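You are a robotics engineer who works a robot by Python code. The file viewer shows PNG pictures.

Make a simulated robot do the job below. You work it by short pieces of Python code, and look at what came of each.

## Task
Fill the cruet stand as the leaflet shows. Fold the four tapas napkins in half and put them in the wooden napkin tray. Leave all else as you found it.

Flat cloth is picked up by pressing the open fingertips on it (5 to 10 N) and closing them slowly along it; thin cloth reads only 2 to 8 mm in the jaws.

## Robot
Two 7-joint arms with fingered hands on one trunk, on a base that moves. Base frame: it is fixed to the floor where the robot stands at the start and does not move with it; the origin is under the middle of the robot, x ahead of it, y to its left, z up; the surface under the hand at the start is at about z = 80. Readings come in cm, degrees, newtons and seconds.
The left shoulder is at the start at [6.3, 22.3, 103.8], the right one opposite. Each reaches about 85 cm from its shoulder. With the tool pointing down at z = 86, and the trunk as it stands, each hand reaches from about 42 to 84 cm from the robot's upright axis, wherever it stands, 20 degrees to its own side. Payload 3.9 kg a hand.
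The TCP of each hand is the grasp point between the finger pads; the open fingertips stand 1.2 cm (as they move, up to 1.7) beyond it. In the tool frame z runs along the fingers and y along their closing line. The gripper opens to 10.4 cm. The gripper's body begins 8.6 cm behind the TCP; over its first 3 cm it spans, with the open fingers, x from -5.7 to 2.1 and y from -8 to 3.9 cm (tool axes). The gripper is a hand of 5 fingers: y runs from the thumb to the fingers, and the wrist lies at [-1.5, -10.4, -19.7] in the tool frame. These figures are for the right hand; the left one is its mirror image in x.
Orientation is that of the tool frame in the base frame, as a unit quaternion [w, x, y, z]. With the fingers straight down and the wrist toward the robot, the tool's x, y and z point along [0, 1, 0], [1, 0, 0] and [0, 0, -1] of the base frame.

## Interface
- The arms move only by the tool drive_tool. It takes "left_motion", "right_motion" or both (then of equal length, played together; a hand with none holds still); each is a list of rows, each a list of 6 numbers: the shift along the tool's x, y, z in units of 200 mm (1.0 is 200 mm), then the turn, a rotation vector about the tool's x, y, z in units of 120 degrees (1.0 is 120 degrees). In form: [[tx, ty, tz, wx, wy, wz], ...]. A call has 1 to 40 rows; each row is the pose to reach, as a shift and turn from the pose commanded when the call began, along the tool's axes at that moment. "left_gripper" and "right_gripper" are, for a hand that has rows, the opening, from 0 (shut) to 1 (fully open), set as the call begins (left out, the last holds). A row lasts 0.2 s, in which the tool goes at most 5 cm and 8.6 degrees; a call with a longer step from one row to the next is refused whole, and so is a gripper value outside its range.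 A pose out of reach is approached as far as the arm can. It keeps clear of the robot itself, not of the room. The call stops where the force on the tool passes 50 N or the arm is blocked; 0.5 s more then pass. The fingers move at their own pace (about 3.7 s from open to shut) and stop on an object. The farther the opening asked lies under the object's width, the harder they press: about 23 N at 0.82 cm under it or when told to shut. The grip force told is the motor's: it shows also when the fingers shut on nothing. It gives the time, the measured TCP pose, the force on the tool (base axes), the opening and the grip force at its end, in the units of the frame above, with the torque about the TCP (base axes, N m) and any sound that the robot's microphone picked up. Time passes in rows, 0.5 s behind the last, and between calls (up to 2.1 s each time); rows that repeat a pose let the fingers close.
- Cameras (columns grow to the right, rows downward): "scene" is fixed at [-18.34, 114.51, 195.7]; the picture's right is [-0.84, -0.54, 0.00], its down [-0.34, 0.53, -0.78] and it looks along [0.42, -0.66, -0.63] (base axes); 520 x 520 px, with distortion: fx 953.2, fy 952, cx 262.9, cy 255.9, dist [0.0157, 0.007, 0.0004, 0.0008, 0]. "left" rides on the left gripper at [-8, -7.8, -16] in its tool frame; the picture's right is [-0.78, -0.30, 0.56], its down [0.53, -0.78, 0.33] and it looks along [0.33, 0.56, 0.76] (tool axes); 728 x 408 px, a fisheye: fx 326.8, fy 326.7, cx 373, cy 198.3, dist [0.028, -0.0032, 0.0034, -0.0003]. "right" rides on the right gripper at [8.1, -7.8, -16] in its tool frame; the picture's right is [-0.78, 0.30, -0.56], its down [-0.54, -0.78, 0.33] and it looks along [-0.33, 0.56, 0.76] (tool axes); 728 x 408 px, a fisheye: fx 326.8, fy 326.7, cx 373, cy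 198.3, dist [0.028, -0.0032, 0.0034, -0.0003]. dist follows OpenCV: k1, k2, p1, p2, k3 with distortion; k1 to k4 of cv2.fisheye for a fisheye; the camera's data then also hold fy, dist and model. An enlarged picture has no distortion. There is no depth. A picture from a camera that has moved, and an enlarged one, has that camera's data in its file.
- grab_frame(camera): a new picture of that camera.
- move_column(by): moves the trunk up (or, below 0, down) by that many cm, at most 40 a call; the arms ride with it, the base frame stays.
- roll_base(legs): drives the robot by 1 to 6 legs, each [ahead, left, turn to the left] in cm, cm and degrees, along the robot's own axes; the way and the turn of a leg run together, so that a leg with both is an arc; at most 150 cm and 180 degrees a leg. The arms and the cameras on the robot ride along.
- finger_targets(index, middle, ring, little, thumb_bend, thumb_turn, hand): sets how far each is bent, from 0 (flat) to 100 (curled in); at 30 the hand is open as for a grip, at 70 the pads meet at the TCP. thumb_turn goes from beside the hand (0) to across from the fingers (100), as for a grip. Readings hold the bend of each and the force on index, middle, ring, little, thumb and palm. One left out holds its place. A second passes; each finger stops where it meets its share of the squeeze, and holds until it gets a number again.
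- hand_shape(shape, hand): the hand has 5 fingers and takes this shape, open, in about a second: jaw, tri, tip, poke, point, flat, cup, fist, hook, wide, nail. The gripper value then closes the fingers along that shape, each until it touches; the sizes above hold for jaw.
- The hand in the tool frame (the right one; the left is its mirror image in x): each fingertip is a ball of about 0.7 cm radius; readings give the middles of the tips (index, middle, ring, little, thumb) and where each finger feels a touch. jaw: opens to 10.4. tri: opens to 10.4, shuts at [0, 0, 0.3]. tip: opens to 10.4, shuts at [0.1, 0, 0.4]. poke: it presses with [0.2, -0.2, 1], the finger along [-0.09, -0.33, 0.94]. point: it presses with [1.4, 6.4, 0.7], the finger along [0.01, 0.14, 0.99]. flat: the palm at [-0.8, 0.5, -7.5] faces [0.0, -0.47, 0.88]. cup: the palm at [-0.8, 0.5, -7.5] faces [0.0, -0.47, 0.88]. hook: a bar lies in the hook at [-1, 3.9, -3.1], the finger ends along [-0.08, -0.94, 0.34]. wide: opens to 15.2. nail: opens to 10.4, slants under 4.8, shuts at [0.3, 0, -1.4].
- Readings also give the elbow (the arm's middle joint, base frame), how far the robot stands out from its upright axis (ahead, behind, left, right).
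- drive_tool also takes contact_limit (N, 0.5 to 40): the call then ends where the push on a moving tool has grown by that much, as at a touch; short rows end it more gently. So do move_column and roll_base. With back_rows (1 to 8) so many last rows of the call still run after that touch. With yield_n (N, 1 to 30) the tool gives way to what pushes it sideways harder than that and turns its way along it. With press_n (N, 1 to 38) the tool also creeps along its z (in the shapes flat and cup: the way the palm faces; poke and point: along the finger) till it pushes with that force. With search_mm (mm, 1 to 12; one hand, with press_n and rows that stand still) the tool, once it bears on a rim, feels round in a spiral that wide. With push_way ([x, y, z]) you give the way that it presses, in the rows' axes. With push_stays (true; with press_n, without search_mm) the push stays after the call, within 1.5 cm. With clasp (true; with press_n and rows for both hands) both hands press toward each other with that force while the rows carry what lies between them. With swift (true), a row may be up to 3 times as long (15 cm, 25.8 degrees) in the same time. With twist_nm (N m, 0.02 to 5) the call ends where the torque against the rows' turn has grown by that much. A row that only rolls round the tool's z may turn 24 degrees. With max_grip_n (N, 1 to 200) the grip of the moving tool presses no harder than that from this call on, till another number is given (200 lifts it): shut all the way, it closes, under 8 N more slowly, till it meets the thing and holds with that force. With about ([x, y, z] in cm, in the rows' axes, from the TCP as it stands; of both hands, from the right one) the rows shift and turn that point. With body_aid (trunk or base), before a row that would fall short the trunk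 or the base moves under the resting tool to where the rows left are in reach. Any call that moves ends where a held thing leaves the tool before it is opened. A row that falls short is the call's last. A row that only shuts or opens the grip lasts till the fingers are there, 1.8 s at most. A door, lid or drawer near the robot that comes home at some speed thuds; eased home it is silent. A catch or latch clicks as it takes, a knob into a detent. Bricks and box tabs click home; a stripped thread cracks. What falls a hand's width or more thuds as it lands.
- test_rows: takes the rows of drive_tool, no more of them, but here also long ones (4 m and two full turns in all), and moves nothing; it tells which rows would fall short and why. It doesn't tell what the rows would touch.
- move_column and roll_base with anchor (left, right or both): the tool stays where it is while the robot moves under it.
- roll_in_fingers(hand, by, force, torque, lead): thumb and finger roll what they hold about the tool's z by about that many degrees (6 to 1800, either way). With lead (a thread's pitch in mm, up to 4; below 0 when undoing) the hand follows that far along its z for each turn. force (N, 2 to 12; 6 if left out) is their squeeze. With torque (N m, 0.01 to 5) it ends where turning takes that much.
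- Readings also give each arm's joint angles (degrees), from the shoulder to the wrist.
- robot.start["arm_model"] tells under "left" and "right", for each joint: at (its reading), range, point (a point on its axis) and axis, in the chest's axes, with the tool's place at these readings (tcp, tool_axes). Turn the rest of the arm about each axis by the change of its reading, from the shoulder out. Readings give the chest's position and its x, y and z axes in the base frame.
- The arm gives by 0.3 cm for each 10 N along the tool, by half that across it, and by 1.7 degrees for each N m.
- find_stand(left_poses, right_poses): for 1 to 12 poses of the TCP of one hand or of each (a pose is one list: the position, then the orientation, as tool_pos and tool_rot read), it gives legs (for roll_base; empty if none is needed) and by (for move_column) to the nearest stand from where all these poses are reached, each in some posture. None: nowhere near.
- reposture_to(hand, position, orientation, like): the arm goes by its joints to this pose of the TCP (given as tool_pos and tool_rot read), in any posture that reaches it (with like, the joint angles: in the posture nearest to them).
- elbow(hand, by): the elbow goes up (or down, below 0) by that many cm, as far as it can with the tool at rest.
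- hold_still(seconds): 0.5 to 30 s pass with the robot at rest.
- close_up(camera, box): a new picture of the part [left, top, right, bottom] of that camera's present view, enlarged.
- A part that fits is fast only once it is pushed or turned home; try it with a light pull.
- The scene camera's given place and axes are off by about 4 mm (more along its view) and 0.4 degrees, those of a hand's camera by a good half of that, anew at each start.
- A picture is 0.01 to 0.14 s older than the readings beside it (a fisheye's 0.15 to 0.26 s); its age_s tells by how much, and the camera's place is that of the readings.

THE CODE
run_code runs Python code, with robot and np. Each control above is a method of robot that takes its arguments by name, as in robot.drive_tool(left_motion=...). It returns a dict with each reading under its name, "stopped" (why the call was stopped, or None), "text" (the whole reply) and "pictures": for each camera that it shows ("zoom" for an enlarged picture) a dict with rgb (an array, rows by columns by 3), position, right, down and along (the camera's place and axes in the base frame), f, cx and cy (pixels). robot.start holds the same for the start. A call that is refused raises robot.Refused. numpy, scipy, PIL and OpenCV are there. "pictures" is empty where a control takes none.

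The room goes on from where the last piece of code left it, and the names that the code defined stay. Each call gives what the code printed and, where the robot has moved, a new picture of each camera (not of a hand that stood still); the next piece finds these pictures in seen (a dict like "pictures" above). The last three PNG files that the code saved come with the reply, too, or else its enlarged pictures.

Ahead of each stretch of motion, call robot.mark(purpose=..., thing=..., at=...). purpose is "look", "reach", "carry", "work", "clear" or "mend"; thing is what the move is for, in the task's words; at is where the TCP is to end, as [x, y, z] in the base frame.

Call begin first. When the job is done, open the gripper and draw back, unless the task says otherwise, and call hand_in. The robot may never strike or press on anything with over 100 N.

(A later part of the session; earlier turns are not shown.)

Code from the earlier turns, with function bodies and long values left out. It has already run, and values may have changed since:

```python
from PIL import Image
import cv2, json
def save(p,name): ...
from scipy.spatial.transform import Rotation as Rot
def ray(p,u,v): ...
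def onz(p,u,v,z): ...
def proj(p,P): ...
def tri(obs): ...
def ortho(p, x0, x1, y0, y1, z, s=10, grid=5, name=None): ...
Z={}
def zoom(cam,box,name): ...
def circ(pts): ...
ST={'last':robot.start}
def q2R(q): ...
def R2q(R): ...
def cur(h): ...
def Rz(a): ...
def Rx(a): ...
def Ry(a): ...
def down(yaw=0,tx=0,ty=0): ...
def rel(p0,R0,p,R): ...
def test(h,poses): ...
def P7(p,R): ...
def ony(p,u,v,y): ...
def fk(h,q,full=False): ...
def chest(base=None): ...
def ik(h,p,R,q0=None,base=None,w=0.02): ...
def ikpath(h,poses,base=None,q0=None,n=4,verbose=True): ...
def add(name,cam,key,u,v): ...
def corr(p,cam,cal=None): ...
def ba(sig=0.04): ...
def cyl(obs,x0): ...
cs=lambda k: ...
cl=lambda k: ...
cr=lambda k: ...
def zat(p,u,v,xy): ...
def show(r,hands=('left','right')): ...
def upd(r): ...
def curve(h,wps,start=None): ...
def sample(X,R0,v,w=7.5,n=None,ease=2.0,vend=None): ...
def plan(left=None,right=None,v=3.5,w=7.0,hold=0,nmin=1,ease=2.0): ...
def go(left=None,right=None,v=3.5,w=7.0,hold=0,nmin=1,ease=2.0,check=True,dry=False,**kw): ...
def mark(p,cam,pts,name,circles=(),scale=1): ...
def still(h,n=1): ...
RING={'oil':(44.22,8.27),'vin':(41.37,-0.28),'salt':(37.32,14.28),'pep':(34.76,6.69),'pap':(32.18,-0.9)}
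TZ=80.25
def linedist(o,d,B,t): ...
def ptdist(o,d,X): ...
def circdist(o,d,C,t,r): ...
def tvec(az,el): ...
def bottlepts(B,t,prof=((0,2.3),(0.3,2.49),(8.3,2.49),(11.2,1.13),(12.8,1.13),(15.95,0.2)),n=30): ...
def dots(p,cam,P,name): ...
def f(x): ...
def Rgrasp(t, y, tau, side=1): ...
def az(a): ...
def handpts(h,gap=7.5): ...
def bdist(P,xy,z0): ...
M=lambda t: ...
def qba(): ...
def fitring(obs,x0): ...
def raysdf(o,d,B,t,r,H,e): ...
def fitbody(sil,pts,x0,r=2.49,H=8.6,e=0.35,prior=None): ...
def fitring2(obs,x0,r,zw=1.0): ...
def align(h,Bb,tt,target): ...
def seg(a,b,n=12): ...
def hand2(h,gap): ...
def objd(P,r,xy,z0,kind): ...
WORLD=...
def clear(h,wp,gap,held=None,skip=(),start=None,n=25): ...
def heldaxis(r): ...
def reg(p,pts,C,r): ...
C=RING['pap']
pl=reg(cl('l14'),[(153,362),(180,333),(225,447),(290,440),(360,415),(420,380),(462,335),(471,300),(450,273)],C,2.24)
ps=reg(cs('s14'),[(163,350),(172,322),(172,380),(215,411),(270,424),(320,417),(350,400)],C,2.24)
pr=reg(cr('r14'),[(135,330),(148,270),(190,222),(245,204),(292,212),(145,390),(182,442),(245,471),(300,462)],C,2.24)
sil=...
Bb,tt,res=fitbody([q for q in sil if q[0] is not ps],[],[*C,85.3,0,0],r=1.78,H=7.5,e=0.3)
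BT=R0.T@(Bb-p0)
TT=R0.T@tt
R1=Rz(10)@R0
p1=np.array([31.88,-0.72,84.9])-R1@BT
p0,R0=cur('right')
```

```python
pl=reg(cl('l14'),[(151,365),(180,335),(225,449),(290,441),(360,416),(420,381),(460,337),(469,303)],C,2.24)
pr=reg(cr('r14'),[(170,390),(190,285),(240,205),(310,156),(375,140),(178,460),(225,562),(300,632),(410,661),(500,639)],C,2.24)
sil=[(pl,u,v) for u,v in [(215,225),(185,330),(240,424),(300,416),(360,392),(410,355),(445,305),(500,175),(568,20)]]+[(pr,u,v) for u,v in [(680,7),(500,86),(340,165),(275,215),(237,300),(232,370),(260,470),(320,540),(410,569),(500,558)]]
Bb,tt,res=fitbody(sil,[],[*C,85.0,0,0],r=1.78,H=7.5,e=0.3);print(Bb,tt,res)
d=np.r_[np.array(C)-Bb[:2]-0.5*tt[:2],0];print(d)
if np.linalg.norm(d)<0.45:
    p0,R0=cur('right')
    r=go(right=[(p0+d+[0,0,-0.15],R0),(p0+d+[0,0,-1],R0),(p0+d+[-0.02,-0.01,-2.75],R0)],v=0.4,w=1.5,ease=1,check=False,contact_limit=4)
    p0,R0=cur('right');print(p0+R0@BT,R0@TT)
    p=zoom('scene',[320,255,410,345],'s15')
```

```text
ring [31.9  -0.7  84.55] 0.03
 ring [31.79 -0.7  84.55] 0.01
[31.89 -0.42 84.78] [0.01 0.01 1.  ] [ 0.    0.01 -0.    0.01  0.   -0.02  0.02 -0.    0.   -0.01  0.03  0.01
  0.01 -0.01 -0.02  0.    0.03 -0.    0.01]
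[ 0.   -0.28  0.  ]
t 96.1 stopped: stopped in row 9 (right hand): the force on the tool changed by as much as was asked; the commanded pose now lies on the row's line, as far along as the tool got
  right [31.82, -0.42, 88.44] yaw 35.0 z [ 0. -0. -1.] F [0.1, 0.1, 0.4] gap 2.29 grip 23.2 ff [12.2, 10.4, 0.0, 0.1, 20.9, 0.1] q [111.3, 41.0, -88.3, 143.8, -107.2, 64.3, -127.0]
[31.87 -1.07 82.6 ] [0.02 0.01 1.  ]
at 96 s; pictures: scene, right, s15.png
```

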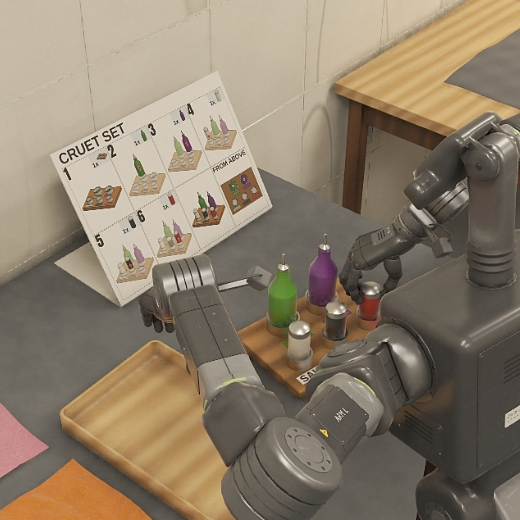

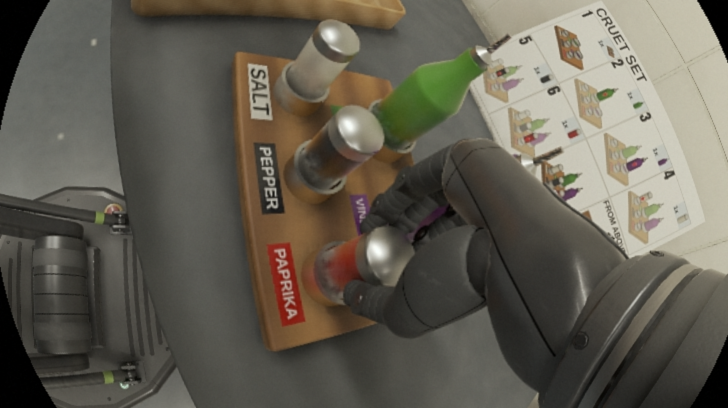

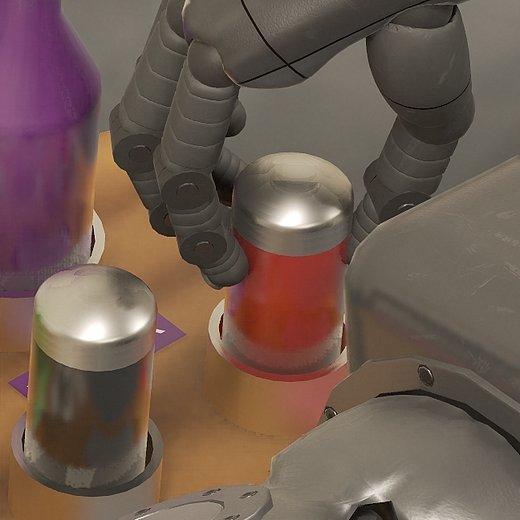

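```python
ortho(corr(Z['R10'],'right'),20,110,20,130,TZ,s=7,grid=10,name='o1.png')
g=robot.grab_frame(camera='left');Z['L11']=g['pictures']['left']
ortho(corr(Z['L11'],'left'),15,75,15,75,83.3,s=12,grid=5,name='o2.png')
N={}
for n,l in {'white':[(209,323),(296,387),(521,229),(416,201)],'pink':[(323,398),(703,275),(548,234)],'blue':[(166,352),(250,426)],'orange':[(272,439)]}.items():
    print(n,[onz(cr('r11'),u,v,TZ+0.15) for u,v in l])
print('table corner',onz(cr('r11'),441,165,TZ),onz(cr('r11'),0,420,TZ),onz(cr('r11'),728,213,TZ))
print('pink NR',onz(cs('k'),116,348,TZ+.15),'orange FR',onz(cs('k'),173,375,TZ+.15),'orange near',onz(cl('b'),0,445,TZ+.15),onz(cl('b'),139,450,TZ+.15))
p=zoom('left',[330,150,690,408],'l16')
```

```text
white [array([ 68.62, 107.99,  80.4 ]), array([64.75, 81.27, 80.4 ]), array([91.76, 77.14, 80.4 ]), array([ 95.3 , 103.79,  80.4 ])]
pink [array([64.57, 76.11, 80.4 ]), array([87.89, 45.62, 80.4 ]), array([91.4 , 71.87, 80.4 ])]
blue [array([ 63.87, 107.73,  80.4 ]), array([60.08, 80.84, 80.4 ])]
orange [array([59.78, 76.27, 80.4 ])]
table corner [105.28 111.03  80.25] [ 51.71 117.94  80.25] [98.74 49.13 80.25]
pink NR [60.82 49.87 80.4 ] orange FR [56.19 49.54 80.4 ] orange near [32.99 80.62 80.4 ] [29.17 54.11 80.4 ]
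at 96 s; pictures: o1.png, o2.png, l16.png
```

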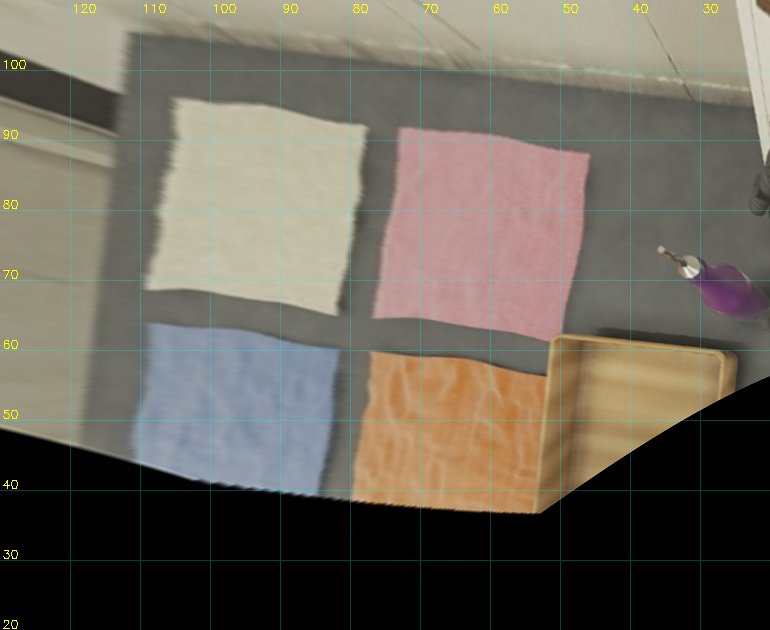

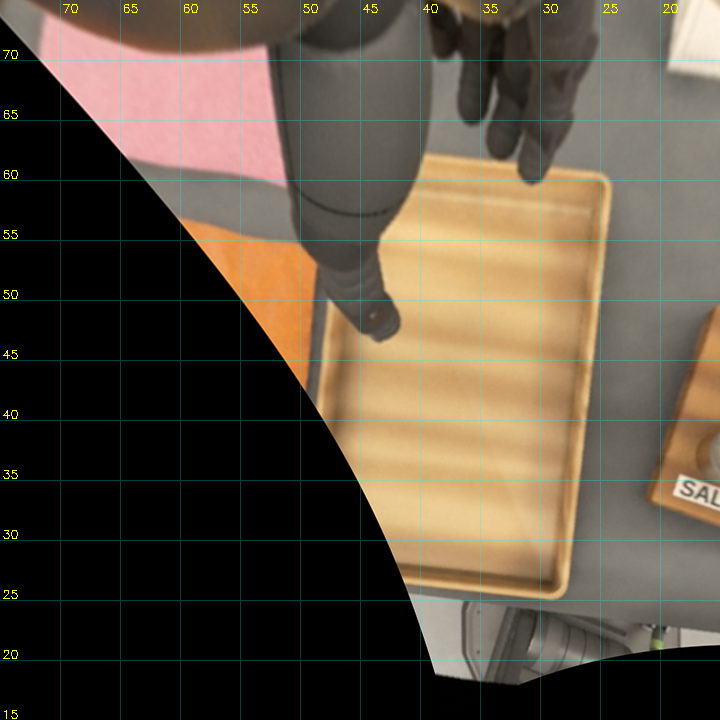

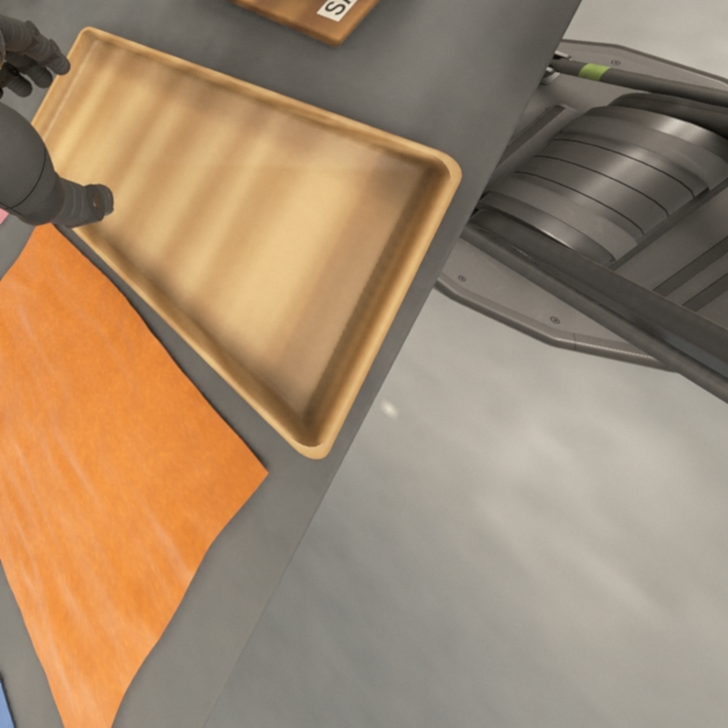

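```python
TH=-7.5
def W(u,v,z=None):
    q=Rz(TH)@np.array([u,v,0.]);return q[:2] if z is None else np.array([q[0],q[1],z])
def UV(p): return (Rz(-TH)@np.array([p[0],p[1],0.]))[:2]
def pair(u,v,z,phi,s=20,al=12,pitch=0):
    c=W(u,v,z);a=phi+TH;n=az(a+90);Rp_=Rot.from_rotvec(n*np.radians(pitch)).as_matrix()
    return (c+n*s/2,Rp_@down(a-al)),(c-n*s/2,Rp_@down(a+al))
def bs(u,v,h): return (*W(u,v),h+TH)
def robotframe(P,b): return Rz(-b[2])@(np.array(P)-np.array([b[0],b[1],0]))
qL=np.array([85,50,-55,100,65,-85,45.]);qR=np.array([95,35,-75,100,-115,75,-125.])
def evalstand(b,seq,verbose=False):
    out=[]
    for h,i,q in (('left',0,qL),('right',1,qR)):
        for s_ in seq:
            p,R=pair(*s_)[i];q,e,pts=ik(h,p,R,q,b)
            if verbose: print(h[0],s_,'err %.1f'%e,np.round(q),'elb',np.round(robotframe(pts[3],b)),'wr',np.round(robotframe(pts[5],b)))
for b in [(-3,72,-45),(-5,66,-40),(0,75,-55)]:
    print(b);evalstand(bs(*b),[(39,58,97,-90),(39,46,88,-90),(39,35.5,83,-90),(39,35.5,93,-90)],True)
print('orange');evalstand(bs(-12,70.7,0),[(35.7,70.7,90,0),(35.7,70.7,81.3,0),(35.7,70.7,97,0)],True)
print('pink');evalstand(bs(-3,70.7,0),[(67.5,70.7,90,0),(67.5,70.7,81.3,0),(66,70.7,97,0)],True)
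```

```text
(-3, 72, -45)
l (39, 58, 97, -90) err 0.0 [ 80.  62. -37. 107. 100. -89. -14.] elb [22. 51. 99.] wr [ 42.  36. 117.]
l (39, 46, 88, -90) err 0.0 [ 77.  45. -48.  96.  84. -80. -15.] elb [29. 45. 95.] wr [ 51.  28. 108.]
l (39, 35.5, 83, -90) err 0.0 [ 79.  29. -54.  76.  77. -73. -20.] elb [34. 37. 94.] wr [ 58.  21. 103.]
l (39, 35.5, 93, -90) err 0.0 [ 90.  27. -52.  74.  81. -83. -17.] elb [36. 36. 99.] wr [ 58.  21. 113.]
r (39, 58, 97, -90) err 0.0 [131. -16. -85.  97. -83. 113. -38.] elb [ 33. -11. 120.] wr [ 23.  17. 117.]
r (39, 46, 88, -90) err 0.0 [ 122.   -0. -100.  108.  -97.  103.  -42.] elb [ 37. -20. 115.] wr [ 31.   9. 108.]
r (39, 35.5, 83, -90) err 0.0 [ 117.   12. -109.  108. -108.   93.  -51.] elb [ 37. -27. 112.] wr [ 39.   1. 103.]
r (39, 35.5, 93, -90) err 0.0 [ 126.   14. -101.  106.  -99.   99.  -60.] elb [ 35. -28. 117.] wr [ 39.   1. 113.]
(-5, 66, -40)
l (39, 58, 97, -90) err 0.0 [ 78.  63. -35. 103. 103. -92. -22.] elb [22. 51. 99.] wr [ 43.  39. 117.]
l (39, 46, 88, -90) err 0.0 [ 75.  46. -45.  96.  87. -82. -21.] elb [28. 45. 95.] wr [ 51.  29. 108.]
l (39, 35.5, 83, -90) err 0.0 [ 77.  30. -52.  79.  79. -76. -24.] elb [33. 37. 93.] wr [ 57.  21. 103.]
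l (39, 35.5, 93, -90) err 0.0 [ 88.  28. -50.  76.  83. -85. -21.] elb [35. 36. 99.] wr [ 57.  21. 113.]
r (39, 58, 97, -90) err 0.7 [140. -21. -90.  90. -74. 106. -36.] elb [ 29.  -9. 123.] wr [ 22.  20. 117.]
r (39, 46, 88, -90) err 0.0 [ 130.   -8. -105.  105.  -86.   96.  -35.] elb [ 34. -16. 119.] wr [ 30.  12. 108.]
r (39, 35.5, 83, -90) err 0.0 [ 126.    4. -116.  109.  -98.   88.  -41.] elb [ 36. -23. 117.] wr [ 36.   4. 103.]
r (39, 35.5, 93, -90) err 0.0 [ 135.    8. -108.  106.  -88.   94.  -50.] elb [ 34. -25. 122.] wr [ 36.   4. 113.]
(0, 75, -55)
l (39, 58, 97, -90) err 0.0 [ 81.  79. -42. 116. 105. -81.  -8.] elb [ 14.  54. 103.] wr [ 36.  39. 117.]
l (39, 46, 88, -90) err 0.0 [ 77.  59. -52. 106.  87. -73.  -5.] elb [23. 50. 98.] wr [ 46.  32. 108.]
l (39, 35.5, 83, -90) err 0.0 [ 79.  42. -58.  87.  78. -69.  -9.] elb [30. 43. 95.] wr [ 54.  26. 103.]
l (39, 35.5, 93, -90) err 0.0 [ 90.  40. -56.  85.  83. -79.  -7.] elb [ 32.  42. 100.] wr [ 54.  26. 113.]
r (39, 58, 97, -90) err 0.0 [129. -17. -82. 100. -87. 113. -43.] elb [ 33. -11. 119.] wr [ 20.  17. 117.]
r (39, 46, 88, -90) err 0.0 [ 119.   -2.  -97.  108. -102.  102.  -49.] elb [ 37. -19. 114.] wr [ 30.  10. 108.]
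r (39, 35.5, 83, -90) err 0.0 [ 115.    9. -106.  104. -112.   91.  -60.] elb [ 38. -25. 111.] wr [ 39.   4. 103.]
r (39, 35.5, 93, -90) err 0.0 [ 124.   10.  -98.  102. -103.   96.  -68.] elb [ 36. -26. 116.] wr [ 39.   4. 113.]
orange
l (35.7, 70.7, 90, 0) err 0.0 [ 87.  38. -62. 124.  57. -97.  62.] elb [32. 41. 98.] wr [ 38.  14. 110.]
l (35.7, 70.7, 81.3, 0) err 0.0 [ 77.  41. -68. 125.  44. -88.  63.] elb [30. 42. 94.] wr [ 38.  14. 101.]
l (35.7, 70.7, 97, 0) err 0.0 [  95.   36.  -57.  119.   65. -103.   60.] elb [ 34.  40. 102.] wr [ 38.  14. 117.]
r (35.7, 70.7, 90, 0) err 0.0 [  99.   42.  -76.  124. -118.   88. -113.] elb [ 32. -43. 103.] wr [ 38. -14. 110.]
r (35.7, 70.7, 81.3, 0) err 0.0 [  89.   43.  -82.  125. -132.   81. -110.] elb [ 31. -43.  99.] wr [ 38. -14. 101.]
r (35.7, 70.7, 97, 0) err 0.0 [ 106.   40.  -70.  119. -109.   94. -116.] elb [ 32. -42. 107.] wr [ 38. -14. 117.]
pink
l (67.5, 70.7, 90, 0) err 0.0 [ 94.  19. -65.  64.  56. -75.  29.] elb [ 38.  31. 101.] wr [ 61.  14. 110.]
l (67.5, 70.7, 81.3, 0) err 0.0 [ 86.  20. -67.  65.  52. -67.  31.] elb [37. 32. 97.] wr [ 61.  14. 101.]
l (66, 70.7, 97, 0) err 0.0 [100.  19. -62.  65.  59. -82.  29.] elb [ 38.  31. 104.] wr [ 59.  14. 117.]
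r (67.5, 70.7, 90, 0) err 0.0 [ 100.   21.  -77.   64. -115.   70. -148.] elb [ 37. -32. 104.] wr [ 61. -14. 110.]
r (67.5, 70.7, 81.3, 0) err 0.0 [  92.   22.  -80.   65. -120.   62. -145.] elb [ 37. -33. 100.] wr [ 61. -14. 101.]
r (66, 70.7, 97, 0) err 0.0 [ 106.   21.  -74.   65. -112.   77. -148.] elb [ 37. -32. 107.] wr [ 59. -14. 117.]
at 96 s; pictures: none, as the robot has not moved
```

```python
for b in [(-3,80,-48),(-2,82,-55),(-6,78,-50)]:
    print(b);evalstand(bs(*b),[(39,57,95,-88),(39,46,88,-90),(39,35.5,83,-90),(38,36,91,-90)],True)
print('white');evalstand(bs(-2,92,5),[(67.5,102,90,0),(67.5,102,81.3,0),(66,102,97,0)],True)
print('blue');evalstand(bs(-12,95,5),[(35.7,101.5,90,0),(35.7,101.5,81.3,0),(35.7,101.5,97,0)],True)
print('orange');evalstand(bs(-12,76,-5),[(35.7,70.7,81.3,0)],True)
for u,v in [(565,40),(615,46),(660,58),(728,73),(432,288),(500,320),(578,349),(680,372)]:
    P=onz(cl('l16'),u,v,45);print(robotframe(P,ST['last']['robot x, y, heading']),robotframe(onz(cl('l16'),u,v,25),ST['last']['robot x, y, heading']))
```

```text
(-3, 80, -48)
l (39, 57, 95, -88) err 0.0 [ 82.  54. -44. 102.  91. -86.  -9.] elb [26. 48. 99.] wr [ 46.  33. 115.]
l (39, 46, 88, -90) err 0.0 [ 82.  38. -52.  85.  81. -78. -15.] elb [32. 41. 96.] wr [ 55.  25. 108.]
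l (39, 35.5, 83, -90) err 0.0 [ 85.  20. -56.  58.  76. -70. -24.] elb [37. 32. 96.] wr [ 63.  18. 103.]
l (38, 36, 91, -90) err 0.0 [ 92.  20. -55.  61.  78. -78. -19.] elb [ 37.  32. 100.] wr [ 62.  18. 111.]
r (39, 57, 95, -88) err 0.0 [122.  -5. -86. 103. -96. 113. -49.] elb [ 36. -18. 116.] wr [ 29.  12. 115.]
r (39, 46, 88, -90) err 0.0 [ 115.    8.  -97.  106. -108.  103.  -56.] elb [ 38. -25. 112.] wr [ 37.   5. 108.]
r (39, 35.5, 83, -90) err 0.0 [ 111.   18. -104.  100. -117.   92.  -67.] elb [ 37. -31. 109.] wr [ 45.  -2. 103.]
r (38, 36, 91, -90) err 0.0 [ 118.   20.  -98.  102. -109.   97.  -71.] elb [ 36. -32. 113.] wr [ 44.  -2. 111.]
(-2, 82, -55)
l (39, 57, 95, -88) err 0.0 [ 80.  63. -43. 106.  93. -83.  -5.] elb [ 22.  51. 100.] wr [ 43.  36. 115.]
l (39, 46, 88, -90) err 0.0 [ 80.  46. -51.  90.  81. -77. -10.] elb [29. 45. 96.] wr [ 53.  30. 108.]
l (39, 35.5, 83, -90) err 0.0 [ 83.  28. -56.  65.  76. -70. -19.] elb [35. 36. 96.] wr [ 61.  24. 103.]
l (38, 36, 91, -90) err 0.0 [ 90.  28. -55.  67.  78. -78. -14.] elb [35. 36. 99.] wr [ 60.  23. 111.]
r (39, 57, 95, -88) err 0.0 [ 119.   -8.  -84.  101. -101.  113.  -56.] elb [ 37. -16. 114.] wr [ 28.  13. 115.]
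r (39, 46, 88, -90) err 0.0 [ 112.    4.  -94.  101. -112.  103.  -63.] elb [ 38. -23. 110.] wr [ 37.   7. 108.]
r (39, 35.5, 83, -90) err 0.0 [ 108.   13. -100.   94. -119.   90.  -74.] elb [ 38. -28. 107.] wr [ 46.   1. 103.]
r (38, 36, 91, -90) err 0.0 [ 115.   14.  -95.   95. -112.   96.  -78.] elb [ 37. -29. 112.] wr [ 45.   1. 111.]
(-6, 78, -50)
l (39, 57, 95, -88) err 0.0 [ 80.  61. -41.  99.  94. -86. -15.] elb [23. 50. 99.] wr [ 46.  38. 115.]
l (39, 46, 88, -90) err 0.0 [ 80.  43. -49.  84.  84. -79. -19.] elb [30. 44. 96.] wr [ 55.  31. 108.]
l (39, 35.5, 83, -90) err 0.0 [ 83.  26. -54.  60.  78. -72. -27.] elb [35. 35. 96.] wr [ 63.  24. 103.]
l (38, 36, 91, -90) err 0.0 [ 90.  26. -53.  62.  80. -79. -22.] elb [ 36.  35. 100.] wr [ 62.  24. 111.]
r (39, 57, 95, -88) err 0.0 [121. -13. -85.  93. -99. 113. -53.] elb [ 36. -13. 115.] wr [ 29.  16. 115.]
r (39, 46, 88, -90) err 0.0 [ 114.   -0.  -95.   97. -109.  104.  -58.] elb [ 38. -20. 111.] wr [ 37.  10. 108.]
r (39, 35.5, 83, -90) err 0.0 [ 109.   10. -102.   92. -116.   92.  -68.] elb [ 38. -26. 108.] wr [ 45.   3. 103.]
r (38, 36, 91, -90) err 0.0 [ 117.   11.  -97.   94. -110.   98.  -72.] elb [ 37. -27. 112.] wr [ 44.   3. 111.]
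white
l (67.5, 102, 90, 0) err 0.0 [ 93.  23. -62.  63.  61. -73.  18.] elb [ 37.  34. 101.] wr [ 61.  18. 110.]
l (67.5, 102, 81.3, 0) err 0.0 [ 85.  24. -64.  64.  57. -65.  20.] elb [36. 34. 96.] wr [ 61.  18. 101.]
l (66, 102, 97, 0) err 0.0 [100.  23. -60.  64.  63. -81.  19.] elb [ 37.  34. 104.] wr [ 60.  18. 117.]
r (67.5, 102, 90, 0) err 0.0 [ 101.   17.  -79.   66. -119.   73. -136.] elb [ 38. -30. 104.] wr [ 59.  -9. 110.]
r (67.5, 102, 81.3, 0) err 0.0 [  93.   18.  -82.   67. -125.   66. -133.] elb [ 38. -30. 100.] wr [ 59.  -9. 101.]
r (66, 102, 97, 0) err 0.0 [ 107.   17.  -76.   67. -115.   80. -137.] elb [ 38. -30. 108.] wr [ 58.  -9. 117.]
blue
l (35.7, 101.5, 90, 0) err 0.0 [ 86.  43. -60. 122.  60. -91.  52.] elb [31. 43. 98.] wr [ 39.  17. 110.]
l (35.7, 101.5, 81.3, 0) err 0.0 [ 75.  45. -66. 123.  48. -82.  54.] elb [29. 44. 94.] wr [ 39.  17. 101.]
l (35.7, 101.5, 97, 0) err 0.0 [ 94.  40. -56. 118.  68. -97.  51.] elb [ 32.  42. 102.] wr [ 39.  17. 117.]
r (35.7, 101.5, 90, 0) err 0.0 [ 100.   36.  -77.  123. -120.   93. -104.] elb [ 34. -40. 104.] wr [ 37. -10. 110.]
r (35.7, 101.5, 81.3, 0) err 0.0 [  90.   37.  -84.  124. -133.   87. -101.] elb [ 33. -40.  99.] wr [ 37. -10. 101.]
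r (35.7, 101.5, 97, 0) err 0.0 [ 107.   34.  -71.  119. -111.   98. -107.] elb [ 34. -39. 107.] wr [ 37. -10. 117.]
orange
l (35.7, 70.7, 81.3, 0) err 0.0 [ 76.  36. -68. 125.  41. -95.  69.] elb [31. 40. 93.] wr [ 37.  12. 101.]
r (35.7, 70.7, 81.3, 0) err 0.0 [  88.   46.  -81.  122. -129.   76. -118.] elb [ 30. -44.  99.] wr [ 39. -16. 101.]
[ 12.   -11.14  45.  ] [  9.86 -22.83  25.  ]
[  8.46 -12.46  45.  ] [  5.32 -24.53  25.  ]
[  5.18 -12.74  45.  ] [  1.12 -24.89  25.  ]
[  1.   -13.46  45.  ] [ -4.24 -25.8   25.  ]
[ 2.41 27.22 45.  ] [-2.44 26.33 25.  ]
[-2.95 25.05 45.  ] [-9.3  23.55 25.  ]
[-7.67 22.27 45.  ] [-15.35  19.99  25.  ]
[-12.08  18.04  45.  ] [-21.    14.56  25.  ]
at 96 s; pictures: none, as the robot has not moved
```

```python
WORLD['pap']=((31.9,-0.7),82.45,'s')
robot.mark(purpose='clear',thing='paprika shaker',at=[33,-9,100.5])
r=upd(robot.drive_tool(right_motion=[[0]*6],right_gripper=0.43));show(r,['right'])
p0,R0=cur('right')
w1=[(p0+[0,0,3.5],R0),([32,-3,97],down(30)),([36,-11,100.7],down(0))]
print(clear('right',w1,4.5))
r=go(right=w1,v=2.6,w=6,ease=3)
def roll_to(u,v,h,**kw):
    b=ST['last']['robot x, y, heading'];t=bs(u,v,h);th=t[2]-b[2]
    d=Rz(-(b[2]+th/2))@np.array([t[0]-b[0],t[1]-b[1],0]);k=1 if abs(th)<0.5 else np.radians(th/2)/np.sin(np.radians(th/2))
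    r=upd(robot.roll_base(legs=[[float(d[0]*k),float(d[1]*k),float(th)]],**kw));b=r['robot x, y, heading'];print('base',b,'uv',UV(b),b[2]-TH);show(r);return r
p=zoom('scene',[230,220,410,400],'s17')
```

```text
t 97.5 stopped: None
  right [31.81, -0.41, 88.45] yaw 35.0 z [ 0. -0. -1.] F [0.1, 0.4, 0.4] gap 4.46 grip 0.0 ff [0.0, 0.1, 0.1, 0.1, 0.0, 0.1] q [111.3, 41.0, -88.3, 143.8, -107.2, 64.3, -127.0]
{'oil': (7.4, array([32., -0., 89.])), 'vin': (0.9, array([32., -0., 89.])), 'salt': (9.5, array([32., -0., 89.])), 'pap': (0.2, array([32., -0., 90.])), 'pep': (1.8, array([32., -0., 89.]))}
t 100.2 stopped: None
  right [35.98, -10.96, 100.75] yaw -0.2 z [-0.  0. -1.] F [0.2, 0.1, 0.4] gap 4.5 grip 0.2 ff [0.0, 0.0, 0.0, 0.1, 0.0, 0.1] q [127.8, 49.2, -81.2, 130.8, -89.9, 82.8, -116.5]
at 100 s; pictures: scene, right, s17.png
```

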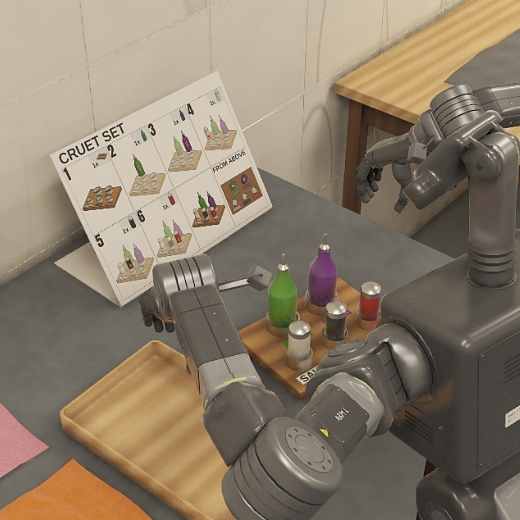

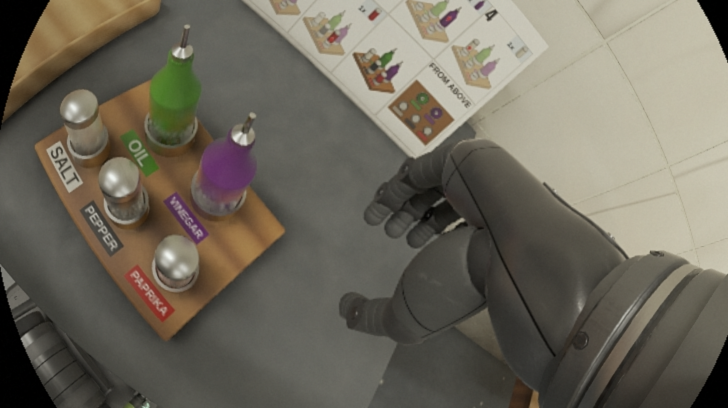

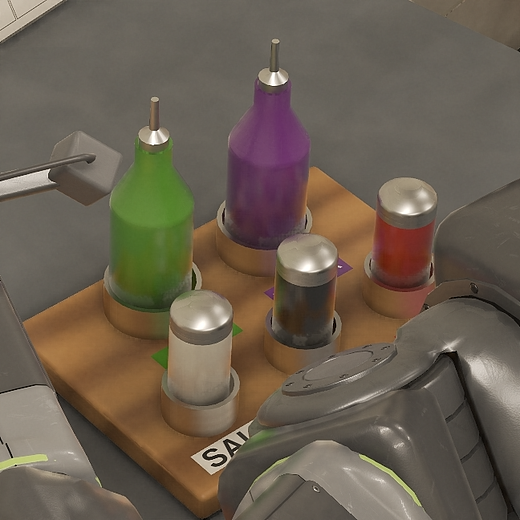

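```python
robot.mark(purpose='reach',thing='orange tapas napkin',at=[float(a) for a in W(35.7,70.7,81.3)])
r=roll_to(-12,71,0)
print(r['stands out'])
ortho(corr(robot.grab_frame(camera='right')['pictures']['right'],'right'),20,100,20,130,TZ,s=7,grid=10,name='o1.png');
```

```text
base [-2.83, 72.19, -7.6] uv [-12.23  71.2 ] -0.09999999999999964
t 104.0 stopped: None
  left [31.16, 103.33, 100.04] yaw -26.2 z [-0.  0. -1.] F [-0.2, 0.4, 0.3] gap 7.35 grip 0.1 ff [0.0, 0.0, 0.0, 0.1, 0.0, 0.0] q [62.6, 132.1, -30.8, 135.2, 128.4, -54.2, -2.2]
  right [34.73, 55.72, 100.67] yaw 13.9 z [-0.  0. -1.] F [0.0, 0.4, 0.4] gap 4.5 grip 0.1 ff [0.0, 0.0, 0.1, 0.1, 0.0, 0.1] q [127.6, 49.2, -81.3, 130.8, -90.0, 82.7, -116.6]
[46.0, 43.0, 55.0, 52.0]
at 104 s; pictures: scene, right, left, o1.png
```

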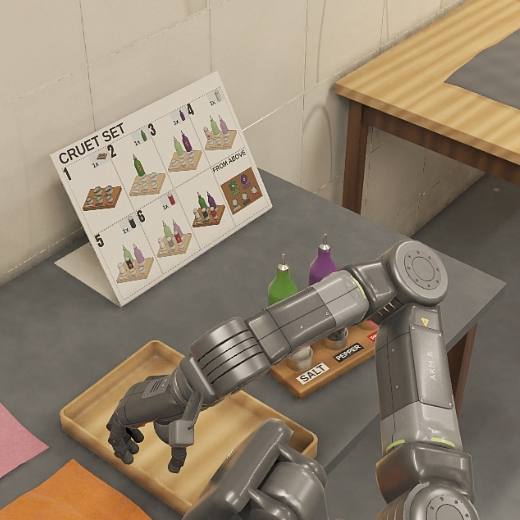

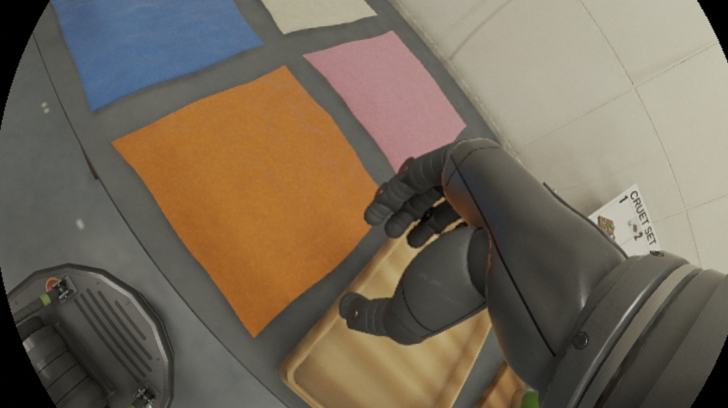

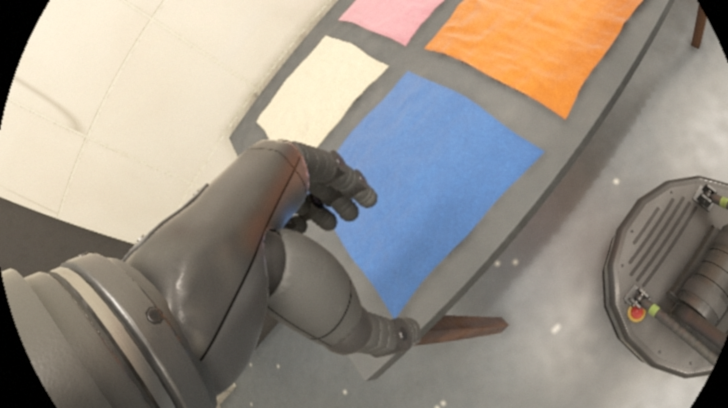

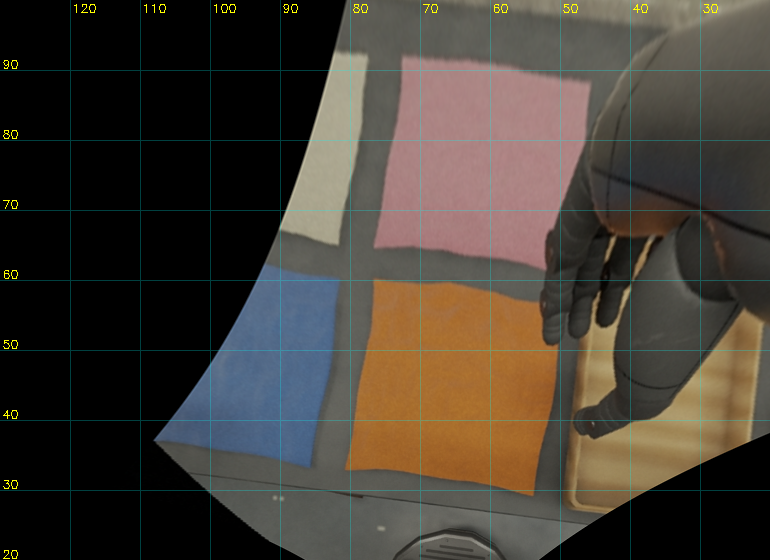

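```python
def orthoT(p,u0,u1,v0,v1,z,s=12,grid=5,name=None,pts=()):
    q=dict(p);Rm=Rz(-TH)
    for k in ('position','right','down','along'): q[k]=Rm@np.array(p[k],float)
    im=ortho(q,u0,u1,v0,v1,z,s,grid)
    for u,v in pts: cv2.drawMarker(im,(int((v1-v)*s),int((u1-u)*s)),(255,0,0),cv2.MARKER_CROSS,10,1)
    if name: Image.fromarray(im).save(name)
    return im
Rr=corr(seen['right'],'right');Ll=corr(seen['left'],'left');Sc=corr(seen['scene'],'scene')
a=orthoT(Rr,16,56,50,90,TZ+.2,s=16,grid=2,name='o1.png')
b=orthoT(Ll,16,86,70,126,TZ+.2,s=10,grid=5,name='o2.png')
print('leg',UV(onz(Ll,505,324,0)),'base front',[UV(onz(Ll,u,v,25)) for u,v in [(603,270),(615,230),(640,198),(610,320),(640,358)]])
c=orthoT(corr(Z['S6'],'scene'),16,62,26,60,83.2,s=14,grid=2,name='o3.png')
```

```text
leg [ 23.28 119.05] base front [array([ 9.78, 87.42]), array([13.75, 77.2 ]), array([13.13, 65.79]), array([-0.13, 95.65]), array([-12.88,  97.28])]
at 104 s; pictures: o1.png, o2.png, o3.png
```

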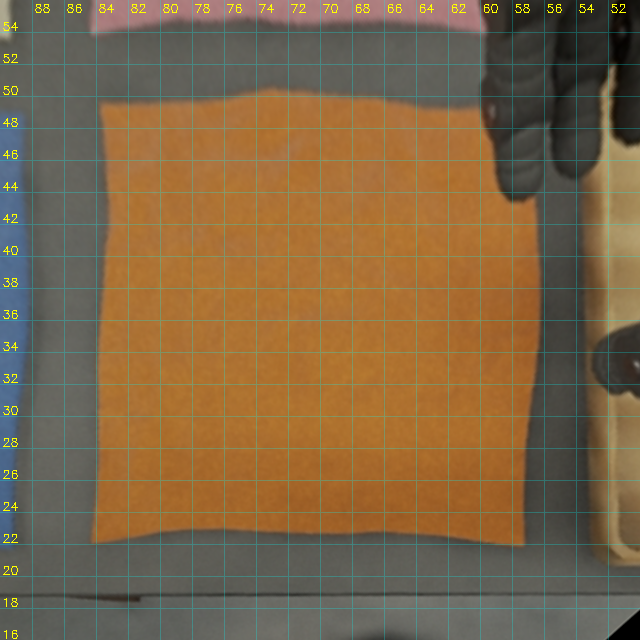

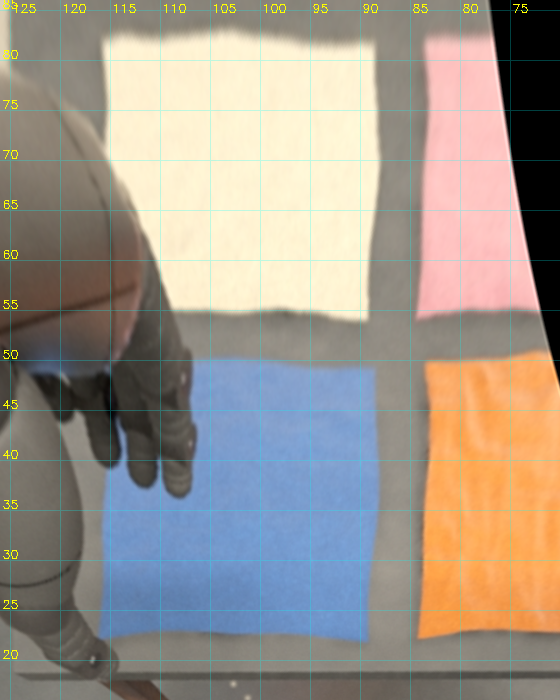

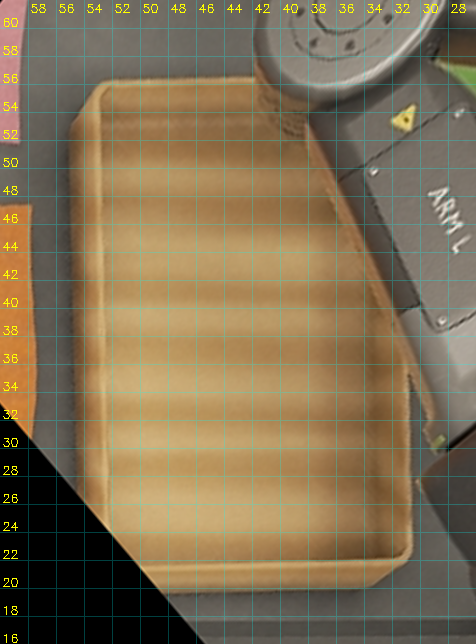

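```python
def pw(seq):
    P=[pair(*s_) for s_ in seq];return [p[0] for p in P],[p[1] for p in P]
uc,vc=36.05,70.4
(l1,l2),(r1,r2)=pw([(uc,vc,86,0),(uc,vc,82.1,0)])
wl=[(W(28,93,96),down(-22)),l1,l2];wr=[(W(33,60,93),down(9)),r1,r2]
go(left=wl,right=wr,dry=True)
ikpath('left',[cur('left')]+wl);
```

```text
14 rows every row is in reach
left fingertips at the last pose, as now bent (base frame): [[50.4, 72.9, 81.6], [50.9, 74.6, 81.6], [51.5, 76.0, 81.9], [52.0, 77.4, 83.3], [42.0, 76.5, 81.7]]
right fingertips at the last pose, as now bent (base frame): [[46.5, 56.0, 81.7], [46.8, 54.2, 81.7], [46.9, 52.6, 82.1], [47.2, 51.1, 83.3], [40.6, 54.9, 81.8]]
l [ 31.16 103.33 100.04] err 0.0 [ 62. 132. -31. 135. 128. -54.  -2.] elbow [ -6. 120. 118.] wrist [ 22. 109. 120.]
l [39.9  88.55 96.  ] err 0.0 [ 10. 145.   9. 136. 106. -26.  47.] elbow [ 11. 111. 131.] wrist [ 31.  94. 116.]
l [46.24 75.01 86.  ] err 0.0 [-47. 145.  56. 123.  65. -55.  86.] elbow [ 32. 107. 118.] wrist [ 37.  80. 106.]
l [46.24 75.01 82.1 ] err 0.0 [-53. 145.  56. 123.  57. -56.  90.] elbow [ 34. 107. 115.] wrist [ 37.  80. 102.]
at 104 s; pictures: scene
```

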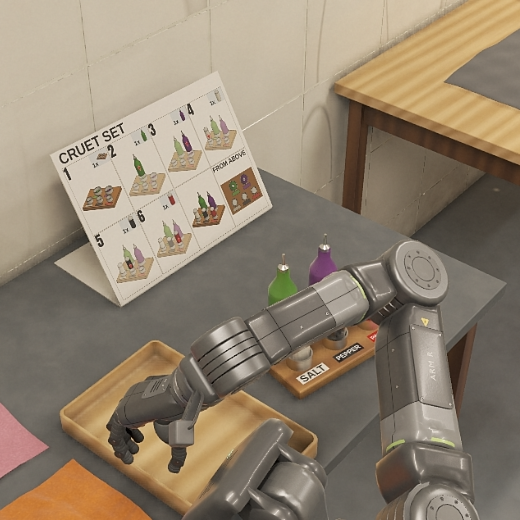

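```python
TB=(-3,80,-50)
def asnow(poses,b):
    n=ST['last']['robot x, y, heading'];Rr_=Rz(n[2]-b[2])
    return [(Rr_@(np.array(p)-np.array([b[0],b[1],0]))+np.array([n[0],n[1],0]),Rr_@R) for p,R in poses]
def test2(L,R):
    pl_,Rl_=cur('left');pr_,Rr_=cur('right')
    return robot.test_rows(left_motion=[rel(pl_,Rl_,p,Q) for p,Q in L],right_motion=[rel(pr_,Rr_,p,Q) for p,Q in R])['text']
up=pw([(uc,vc,81.3,0),(uc+2,vc,97,0)])
ty=pw([(38.8,57,95,-85),(38.8,46,88,-90),(38.8,35.5,83,-90),(38.8,35.5,91,-90)])
print(test2(wl+up[0]+asnow(ty[0],bs(*TB)),wr+up[1]+asnow(ty[1],bs(*TB))))
```

```text
every row is in reach
left fingertips at the last pose, as now bent (base frame): [[67.3, 70.0, 90.5], [68.7, 71.0, 90.5], [70.2, 71.7, 90.8], [71.5, 72.5, 92.2], [63.2, 78.2, 90.6]]
right fingertips at the last pose, as now bent (base frame): [[53.4, 59.5, 90.6], [52.4, 58.0, 90.6], [51.5, 56.7, 91.0], [50.8, 55.4, 92.2], [48.2, 62.6, 90.7]]
at 104 s; pictures: scene
```

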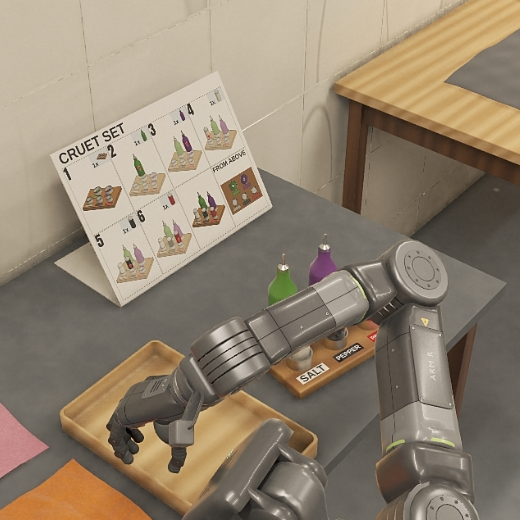

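```python
robot.mark(purpose='reach',thing='orange tapas napkin',at=[float(a) for a in r2[0]])
r=go(left=wl,right=wr,v=2.6,w=6,ease=4,left_gripper=0.58,right_gripper=0.58,check=False)
print(r['left_elbow'],r['right_elbow'],r['left_fingertips'],r['right_fingertips'])
```

```text
t 109.0 stopped: None
  left [46.36, 74.93, 82.04] yaw -19.6 z [-0.  0. -1.] F [-0.3, 0.6, 0.4] gap 5.95 grip 0.0 ff [0.0, 0.0, 0.1, 0.0, 0.1, 0.0] q [-52.5, 145.4, 55.4, 123.7, 56.9, -56.1, 90.6]
  right [43.69, 55.07, 82.04] yaw 4.5 z [ 0.  0. -1.] F [-0.1, 0.3, 0.6] gap 5.95 grip 0.0 ff [0.0, 0.0, 0.0, 0.1, 0.0, 0.0] q [104.7, 43.7, -98.4, 124.2, -126.9, 71.6, -103.9]
[33.9, 106.9, 115.3] [22.2, 24.6, 105.2] [[-0.66, 3.63, 0.4], [1.11, 3.67, 0.38], [2.75, 3.78, 0.14], [4.17, 3.81, -1.26], [0.02, -3.85, 0.33]] [[0.58, 3.65, 0.36], [-1.14, 3.69, 0.44], [-2.79, 3.87, 0.06], [-4.18, 4.01, -1.11], [-0.12, -3.84, 0.32]]
at 109 s; pictures: scene, right, left
```

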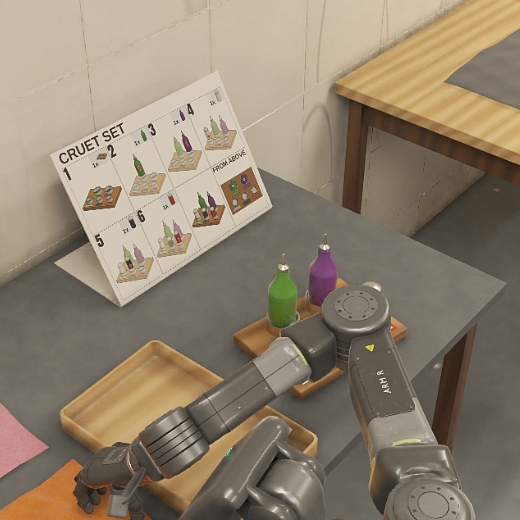

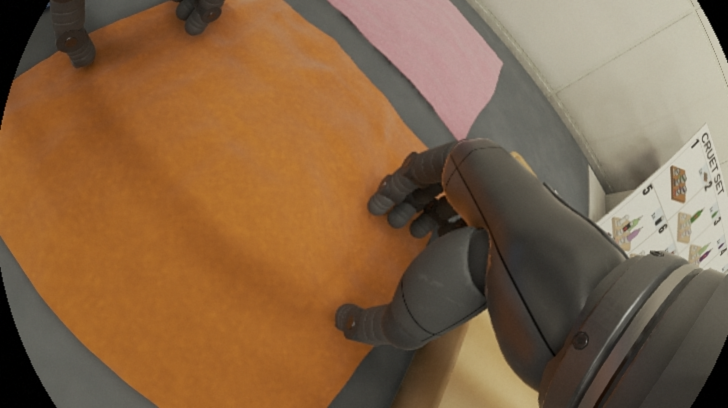

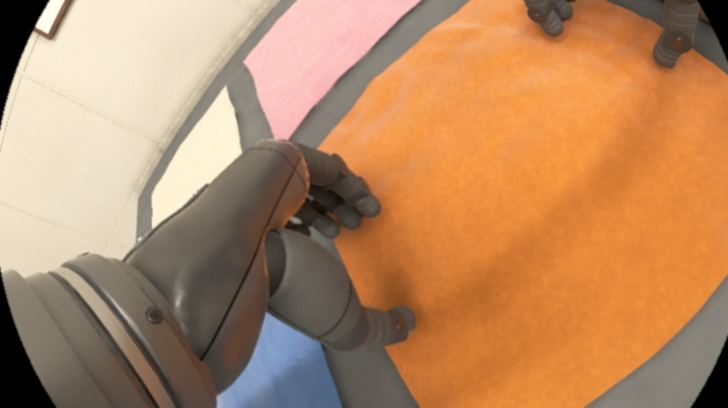

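```python
robot.mark(purpose='work',thing='orange tapas napkin',at=[float(a) for a in W(uc,vc-10,81.4)])
z4=[[0]*6]*4
r=upd(robot.drive_tool(left_motion=z4,right_motion=z4,press_n=7));show(r);print(r['text'])
```

```text
t 110.6 stopped: None
  left [46.41, 74.89, 81.19] yaw -19.6 z [ 0.01 -0.   -1.  ] F [0.0, 0.7, 5.8] gap 5.98 grip 0.1 ff [0.0, 0.1, 0.1, 0.1, 0.0, 0.1] q [-53.9, 145.7, 54.9, 123.6, 54.5, -56.0, 92.0]
  right [43.67, 55.14, 81.24] yaw 4.5 z [ 0.  0. -1.] F [0.2, -0.3, 4.8] gap 5.98 grip 0.1 ff [0.1, 0.0, 0.0, 0.1, 0.0, 0.0] q [103.6, 43.3, -98.9, 124.0, -128.4, 71.4, -103.4]
time: 110.6
left_tool_pos: [46.41, 74.89, 81.19]
left_tool_rot: [0.002, 0.817, 0.576, 0.002]
left_contact_force: [0.0, 0.7, 5.8]
left_mean force: [0.06, 0.62, 2.68]
left_ft_torque: [-0.05, -0.15, 0.01]
left_finger_gap: 5.98
left_gripper_force: 0.1
left_shape: jaw
left_bend: [47.0, 47.0, 47.0, 47.0, 48.0, 100.0]
left_finger forces: [0.0, 0.1, 0.1, 0.1, 0.0, 0.1]
left_fingertips: [[-0.66, 3.63, 0.4], [1.11, 3.67, 0.38], [2.75, 3.78, 0.14], [4.17, 3.81, -1.26], [0.02, -3.85, 0.33]]
left_joint angles: [-53.9, 145.7, 54.9, 123.6, 54.5, -56.0, 92.0]
left_elbow: [34.2, 106.7, 114.7]
right_tool_pos: [43.67, 55.14, 81.24]
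right_tool_rot: [0.001, 0.679, 0.734, 0.001]
right_contact_force: [0.2, -0.3, 4.8]
right_mean force: [0.07, -0.05, 2.27]
right_ft_torque: [-0.1, -0.14, -0.05]
right_finger_gap: 5.98
right_gripper_force: 0.1
right_shape: jaw
right_bend: [47.0, 47.0, 47.0, 46.0, 47.0, 100.0]
right_finger forces: [0.1, 0.0, 0.0, 0.1, 0.0, 0.0]
right_fingertips: [[0.58, 3.65, 0.36], [-1.14, 3.69, 0.44], [-2.79, 3.87, 0.06], [-4.18, 4.01, -1.11], [-0.05, -3.85, 0.3]]
right_joint angles: [103.6, 43.3, -98.9, 124.0, -128.4, 71.4, -103.4]
right_elbow: [22.4, 24.8, 104.7]
left joints allow a turn about the tool's z of: [30.0, -10.0]
right joints allow a turn about the tool's z of: [300.0, -40.0]
trunk travel left (down, up): [-16.3, 22.8]
robot x, y, heading: [-2.83, 72.2, -7.6]
stands out: [56.0, 43.0, 47.0, 50.0]
chest position: [-0.42, 71.65, 104.41]
chest axes: [[0.9734, -0.1339, -0.1857], [0.1363, 0.9907, 0.0002], [0.184, -0.0255, 0.9826]]
at 111 s; pictures: scene, right, left
```

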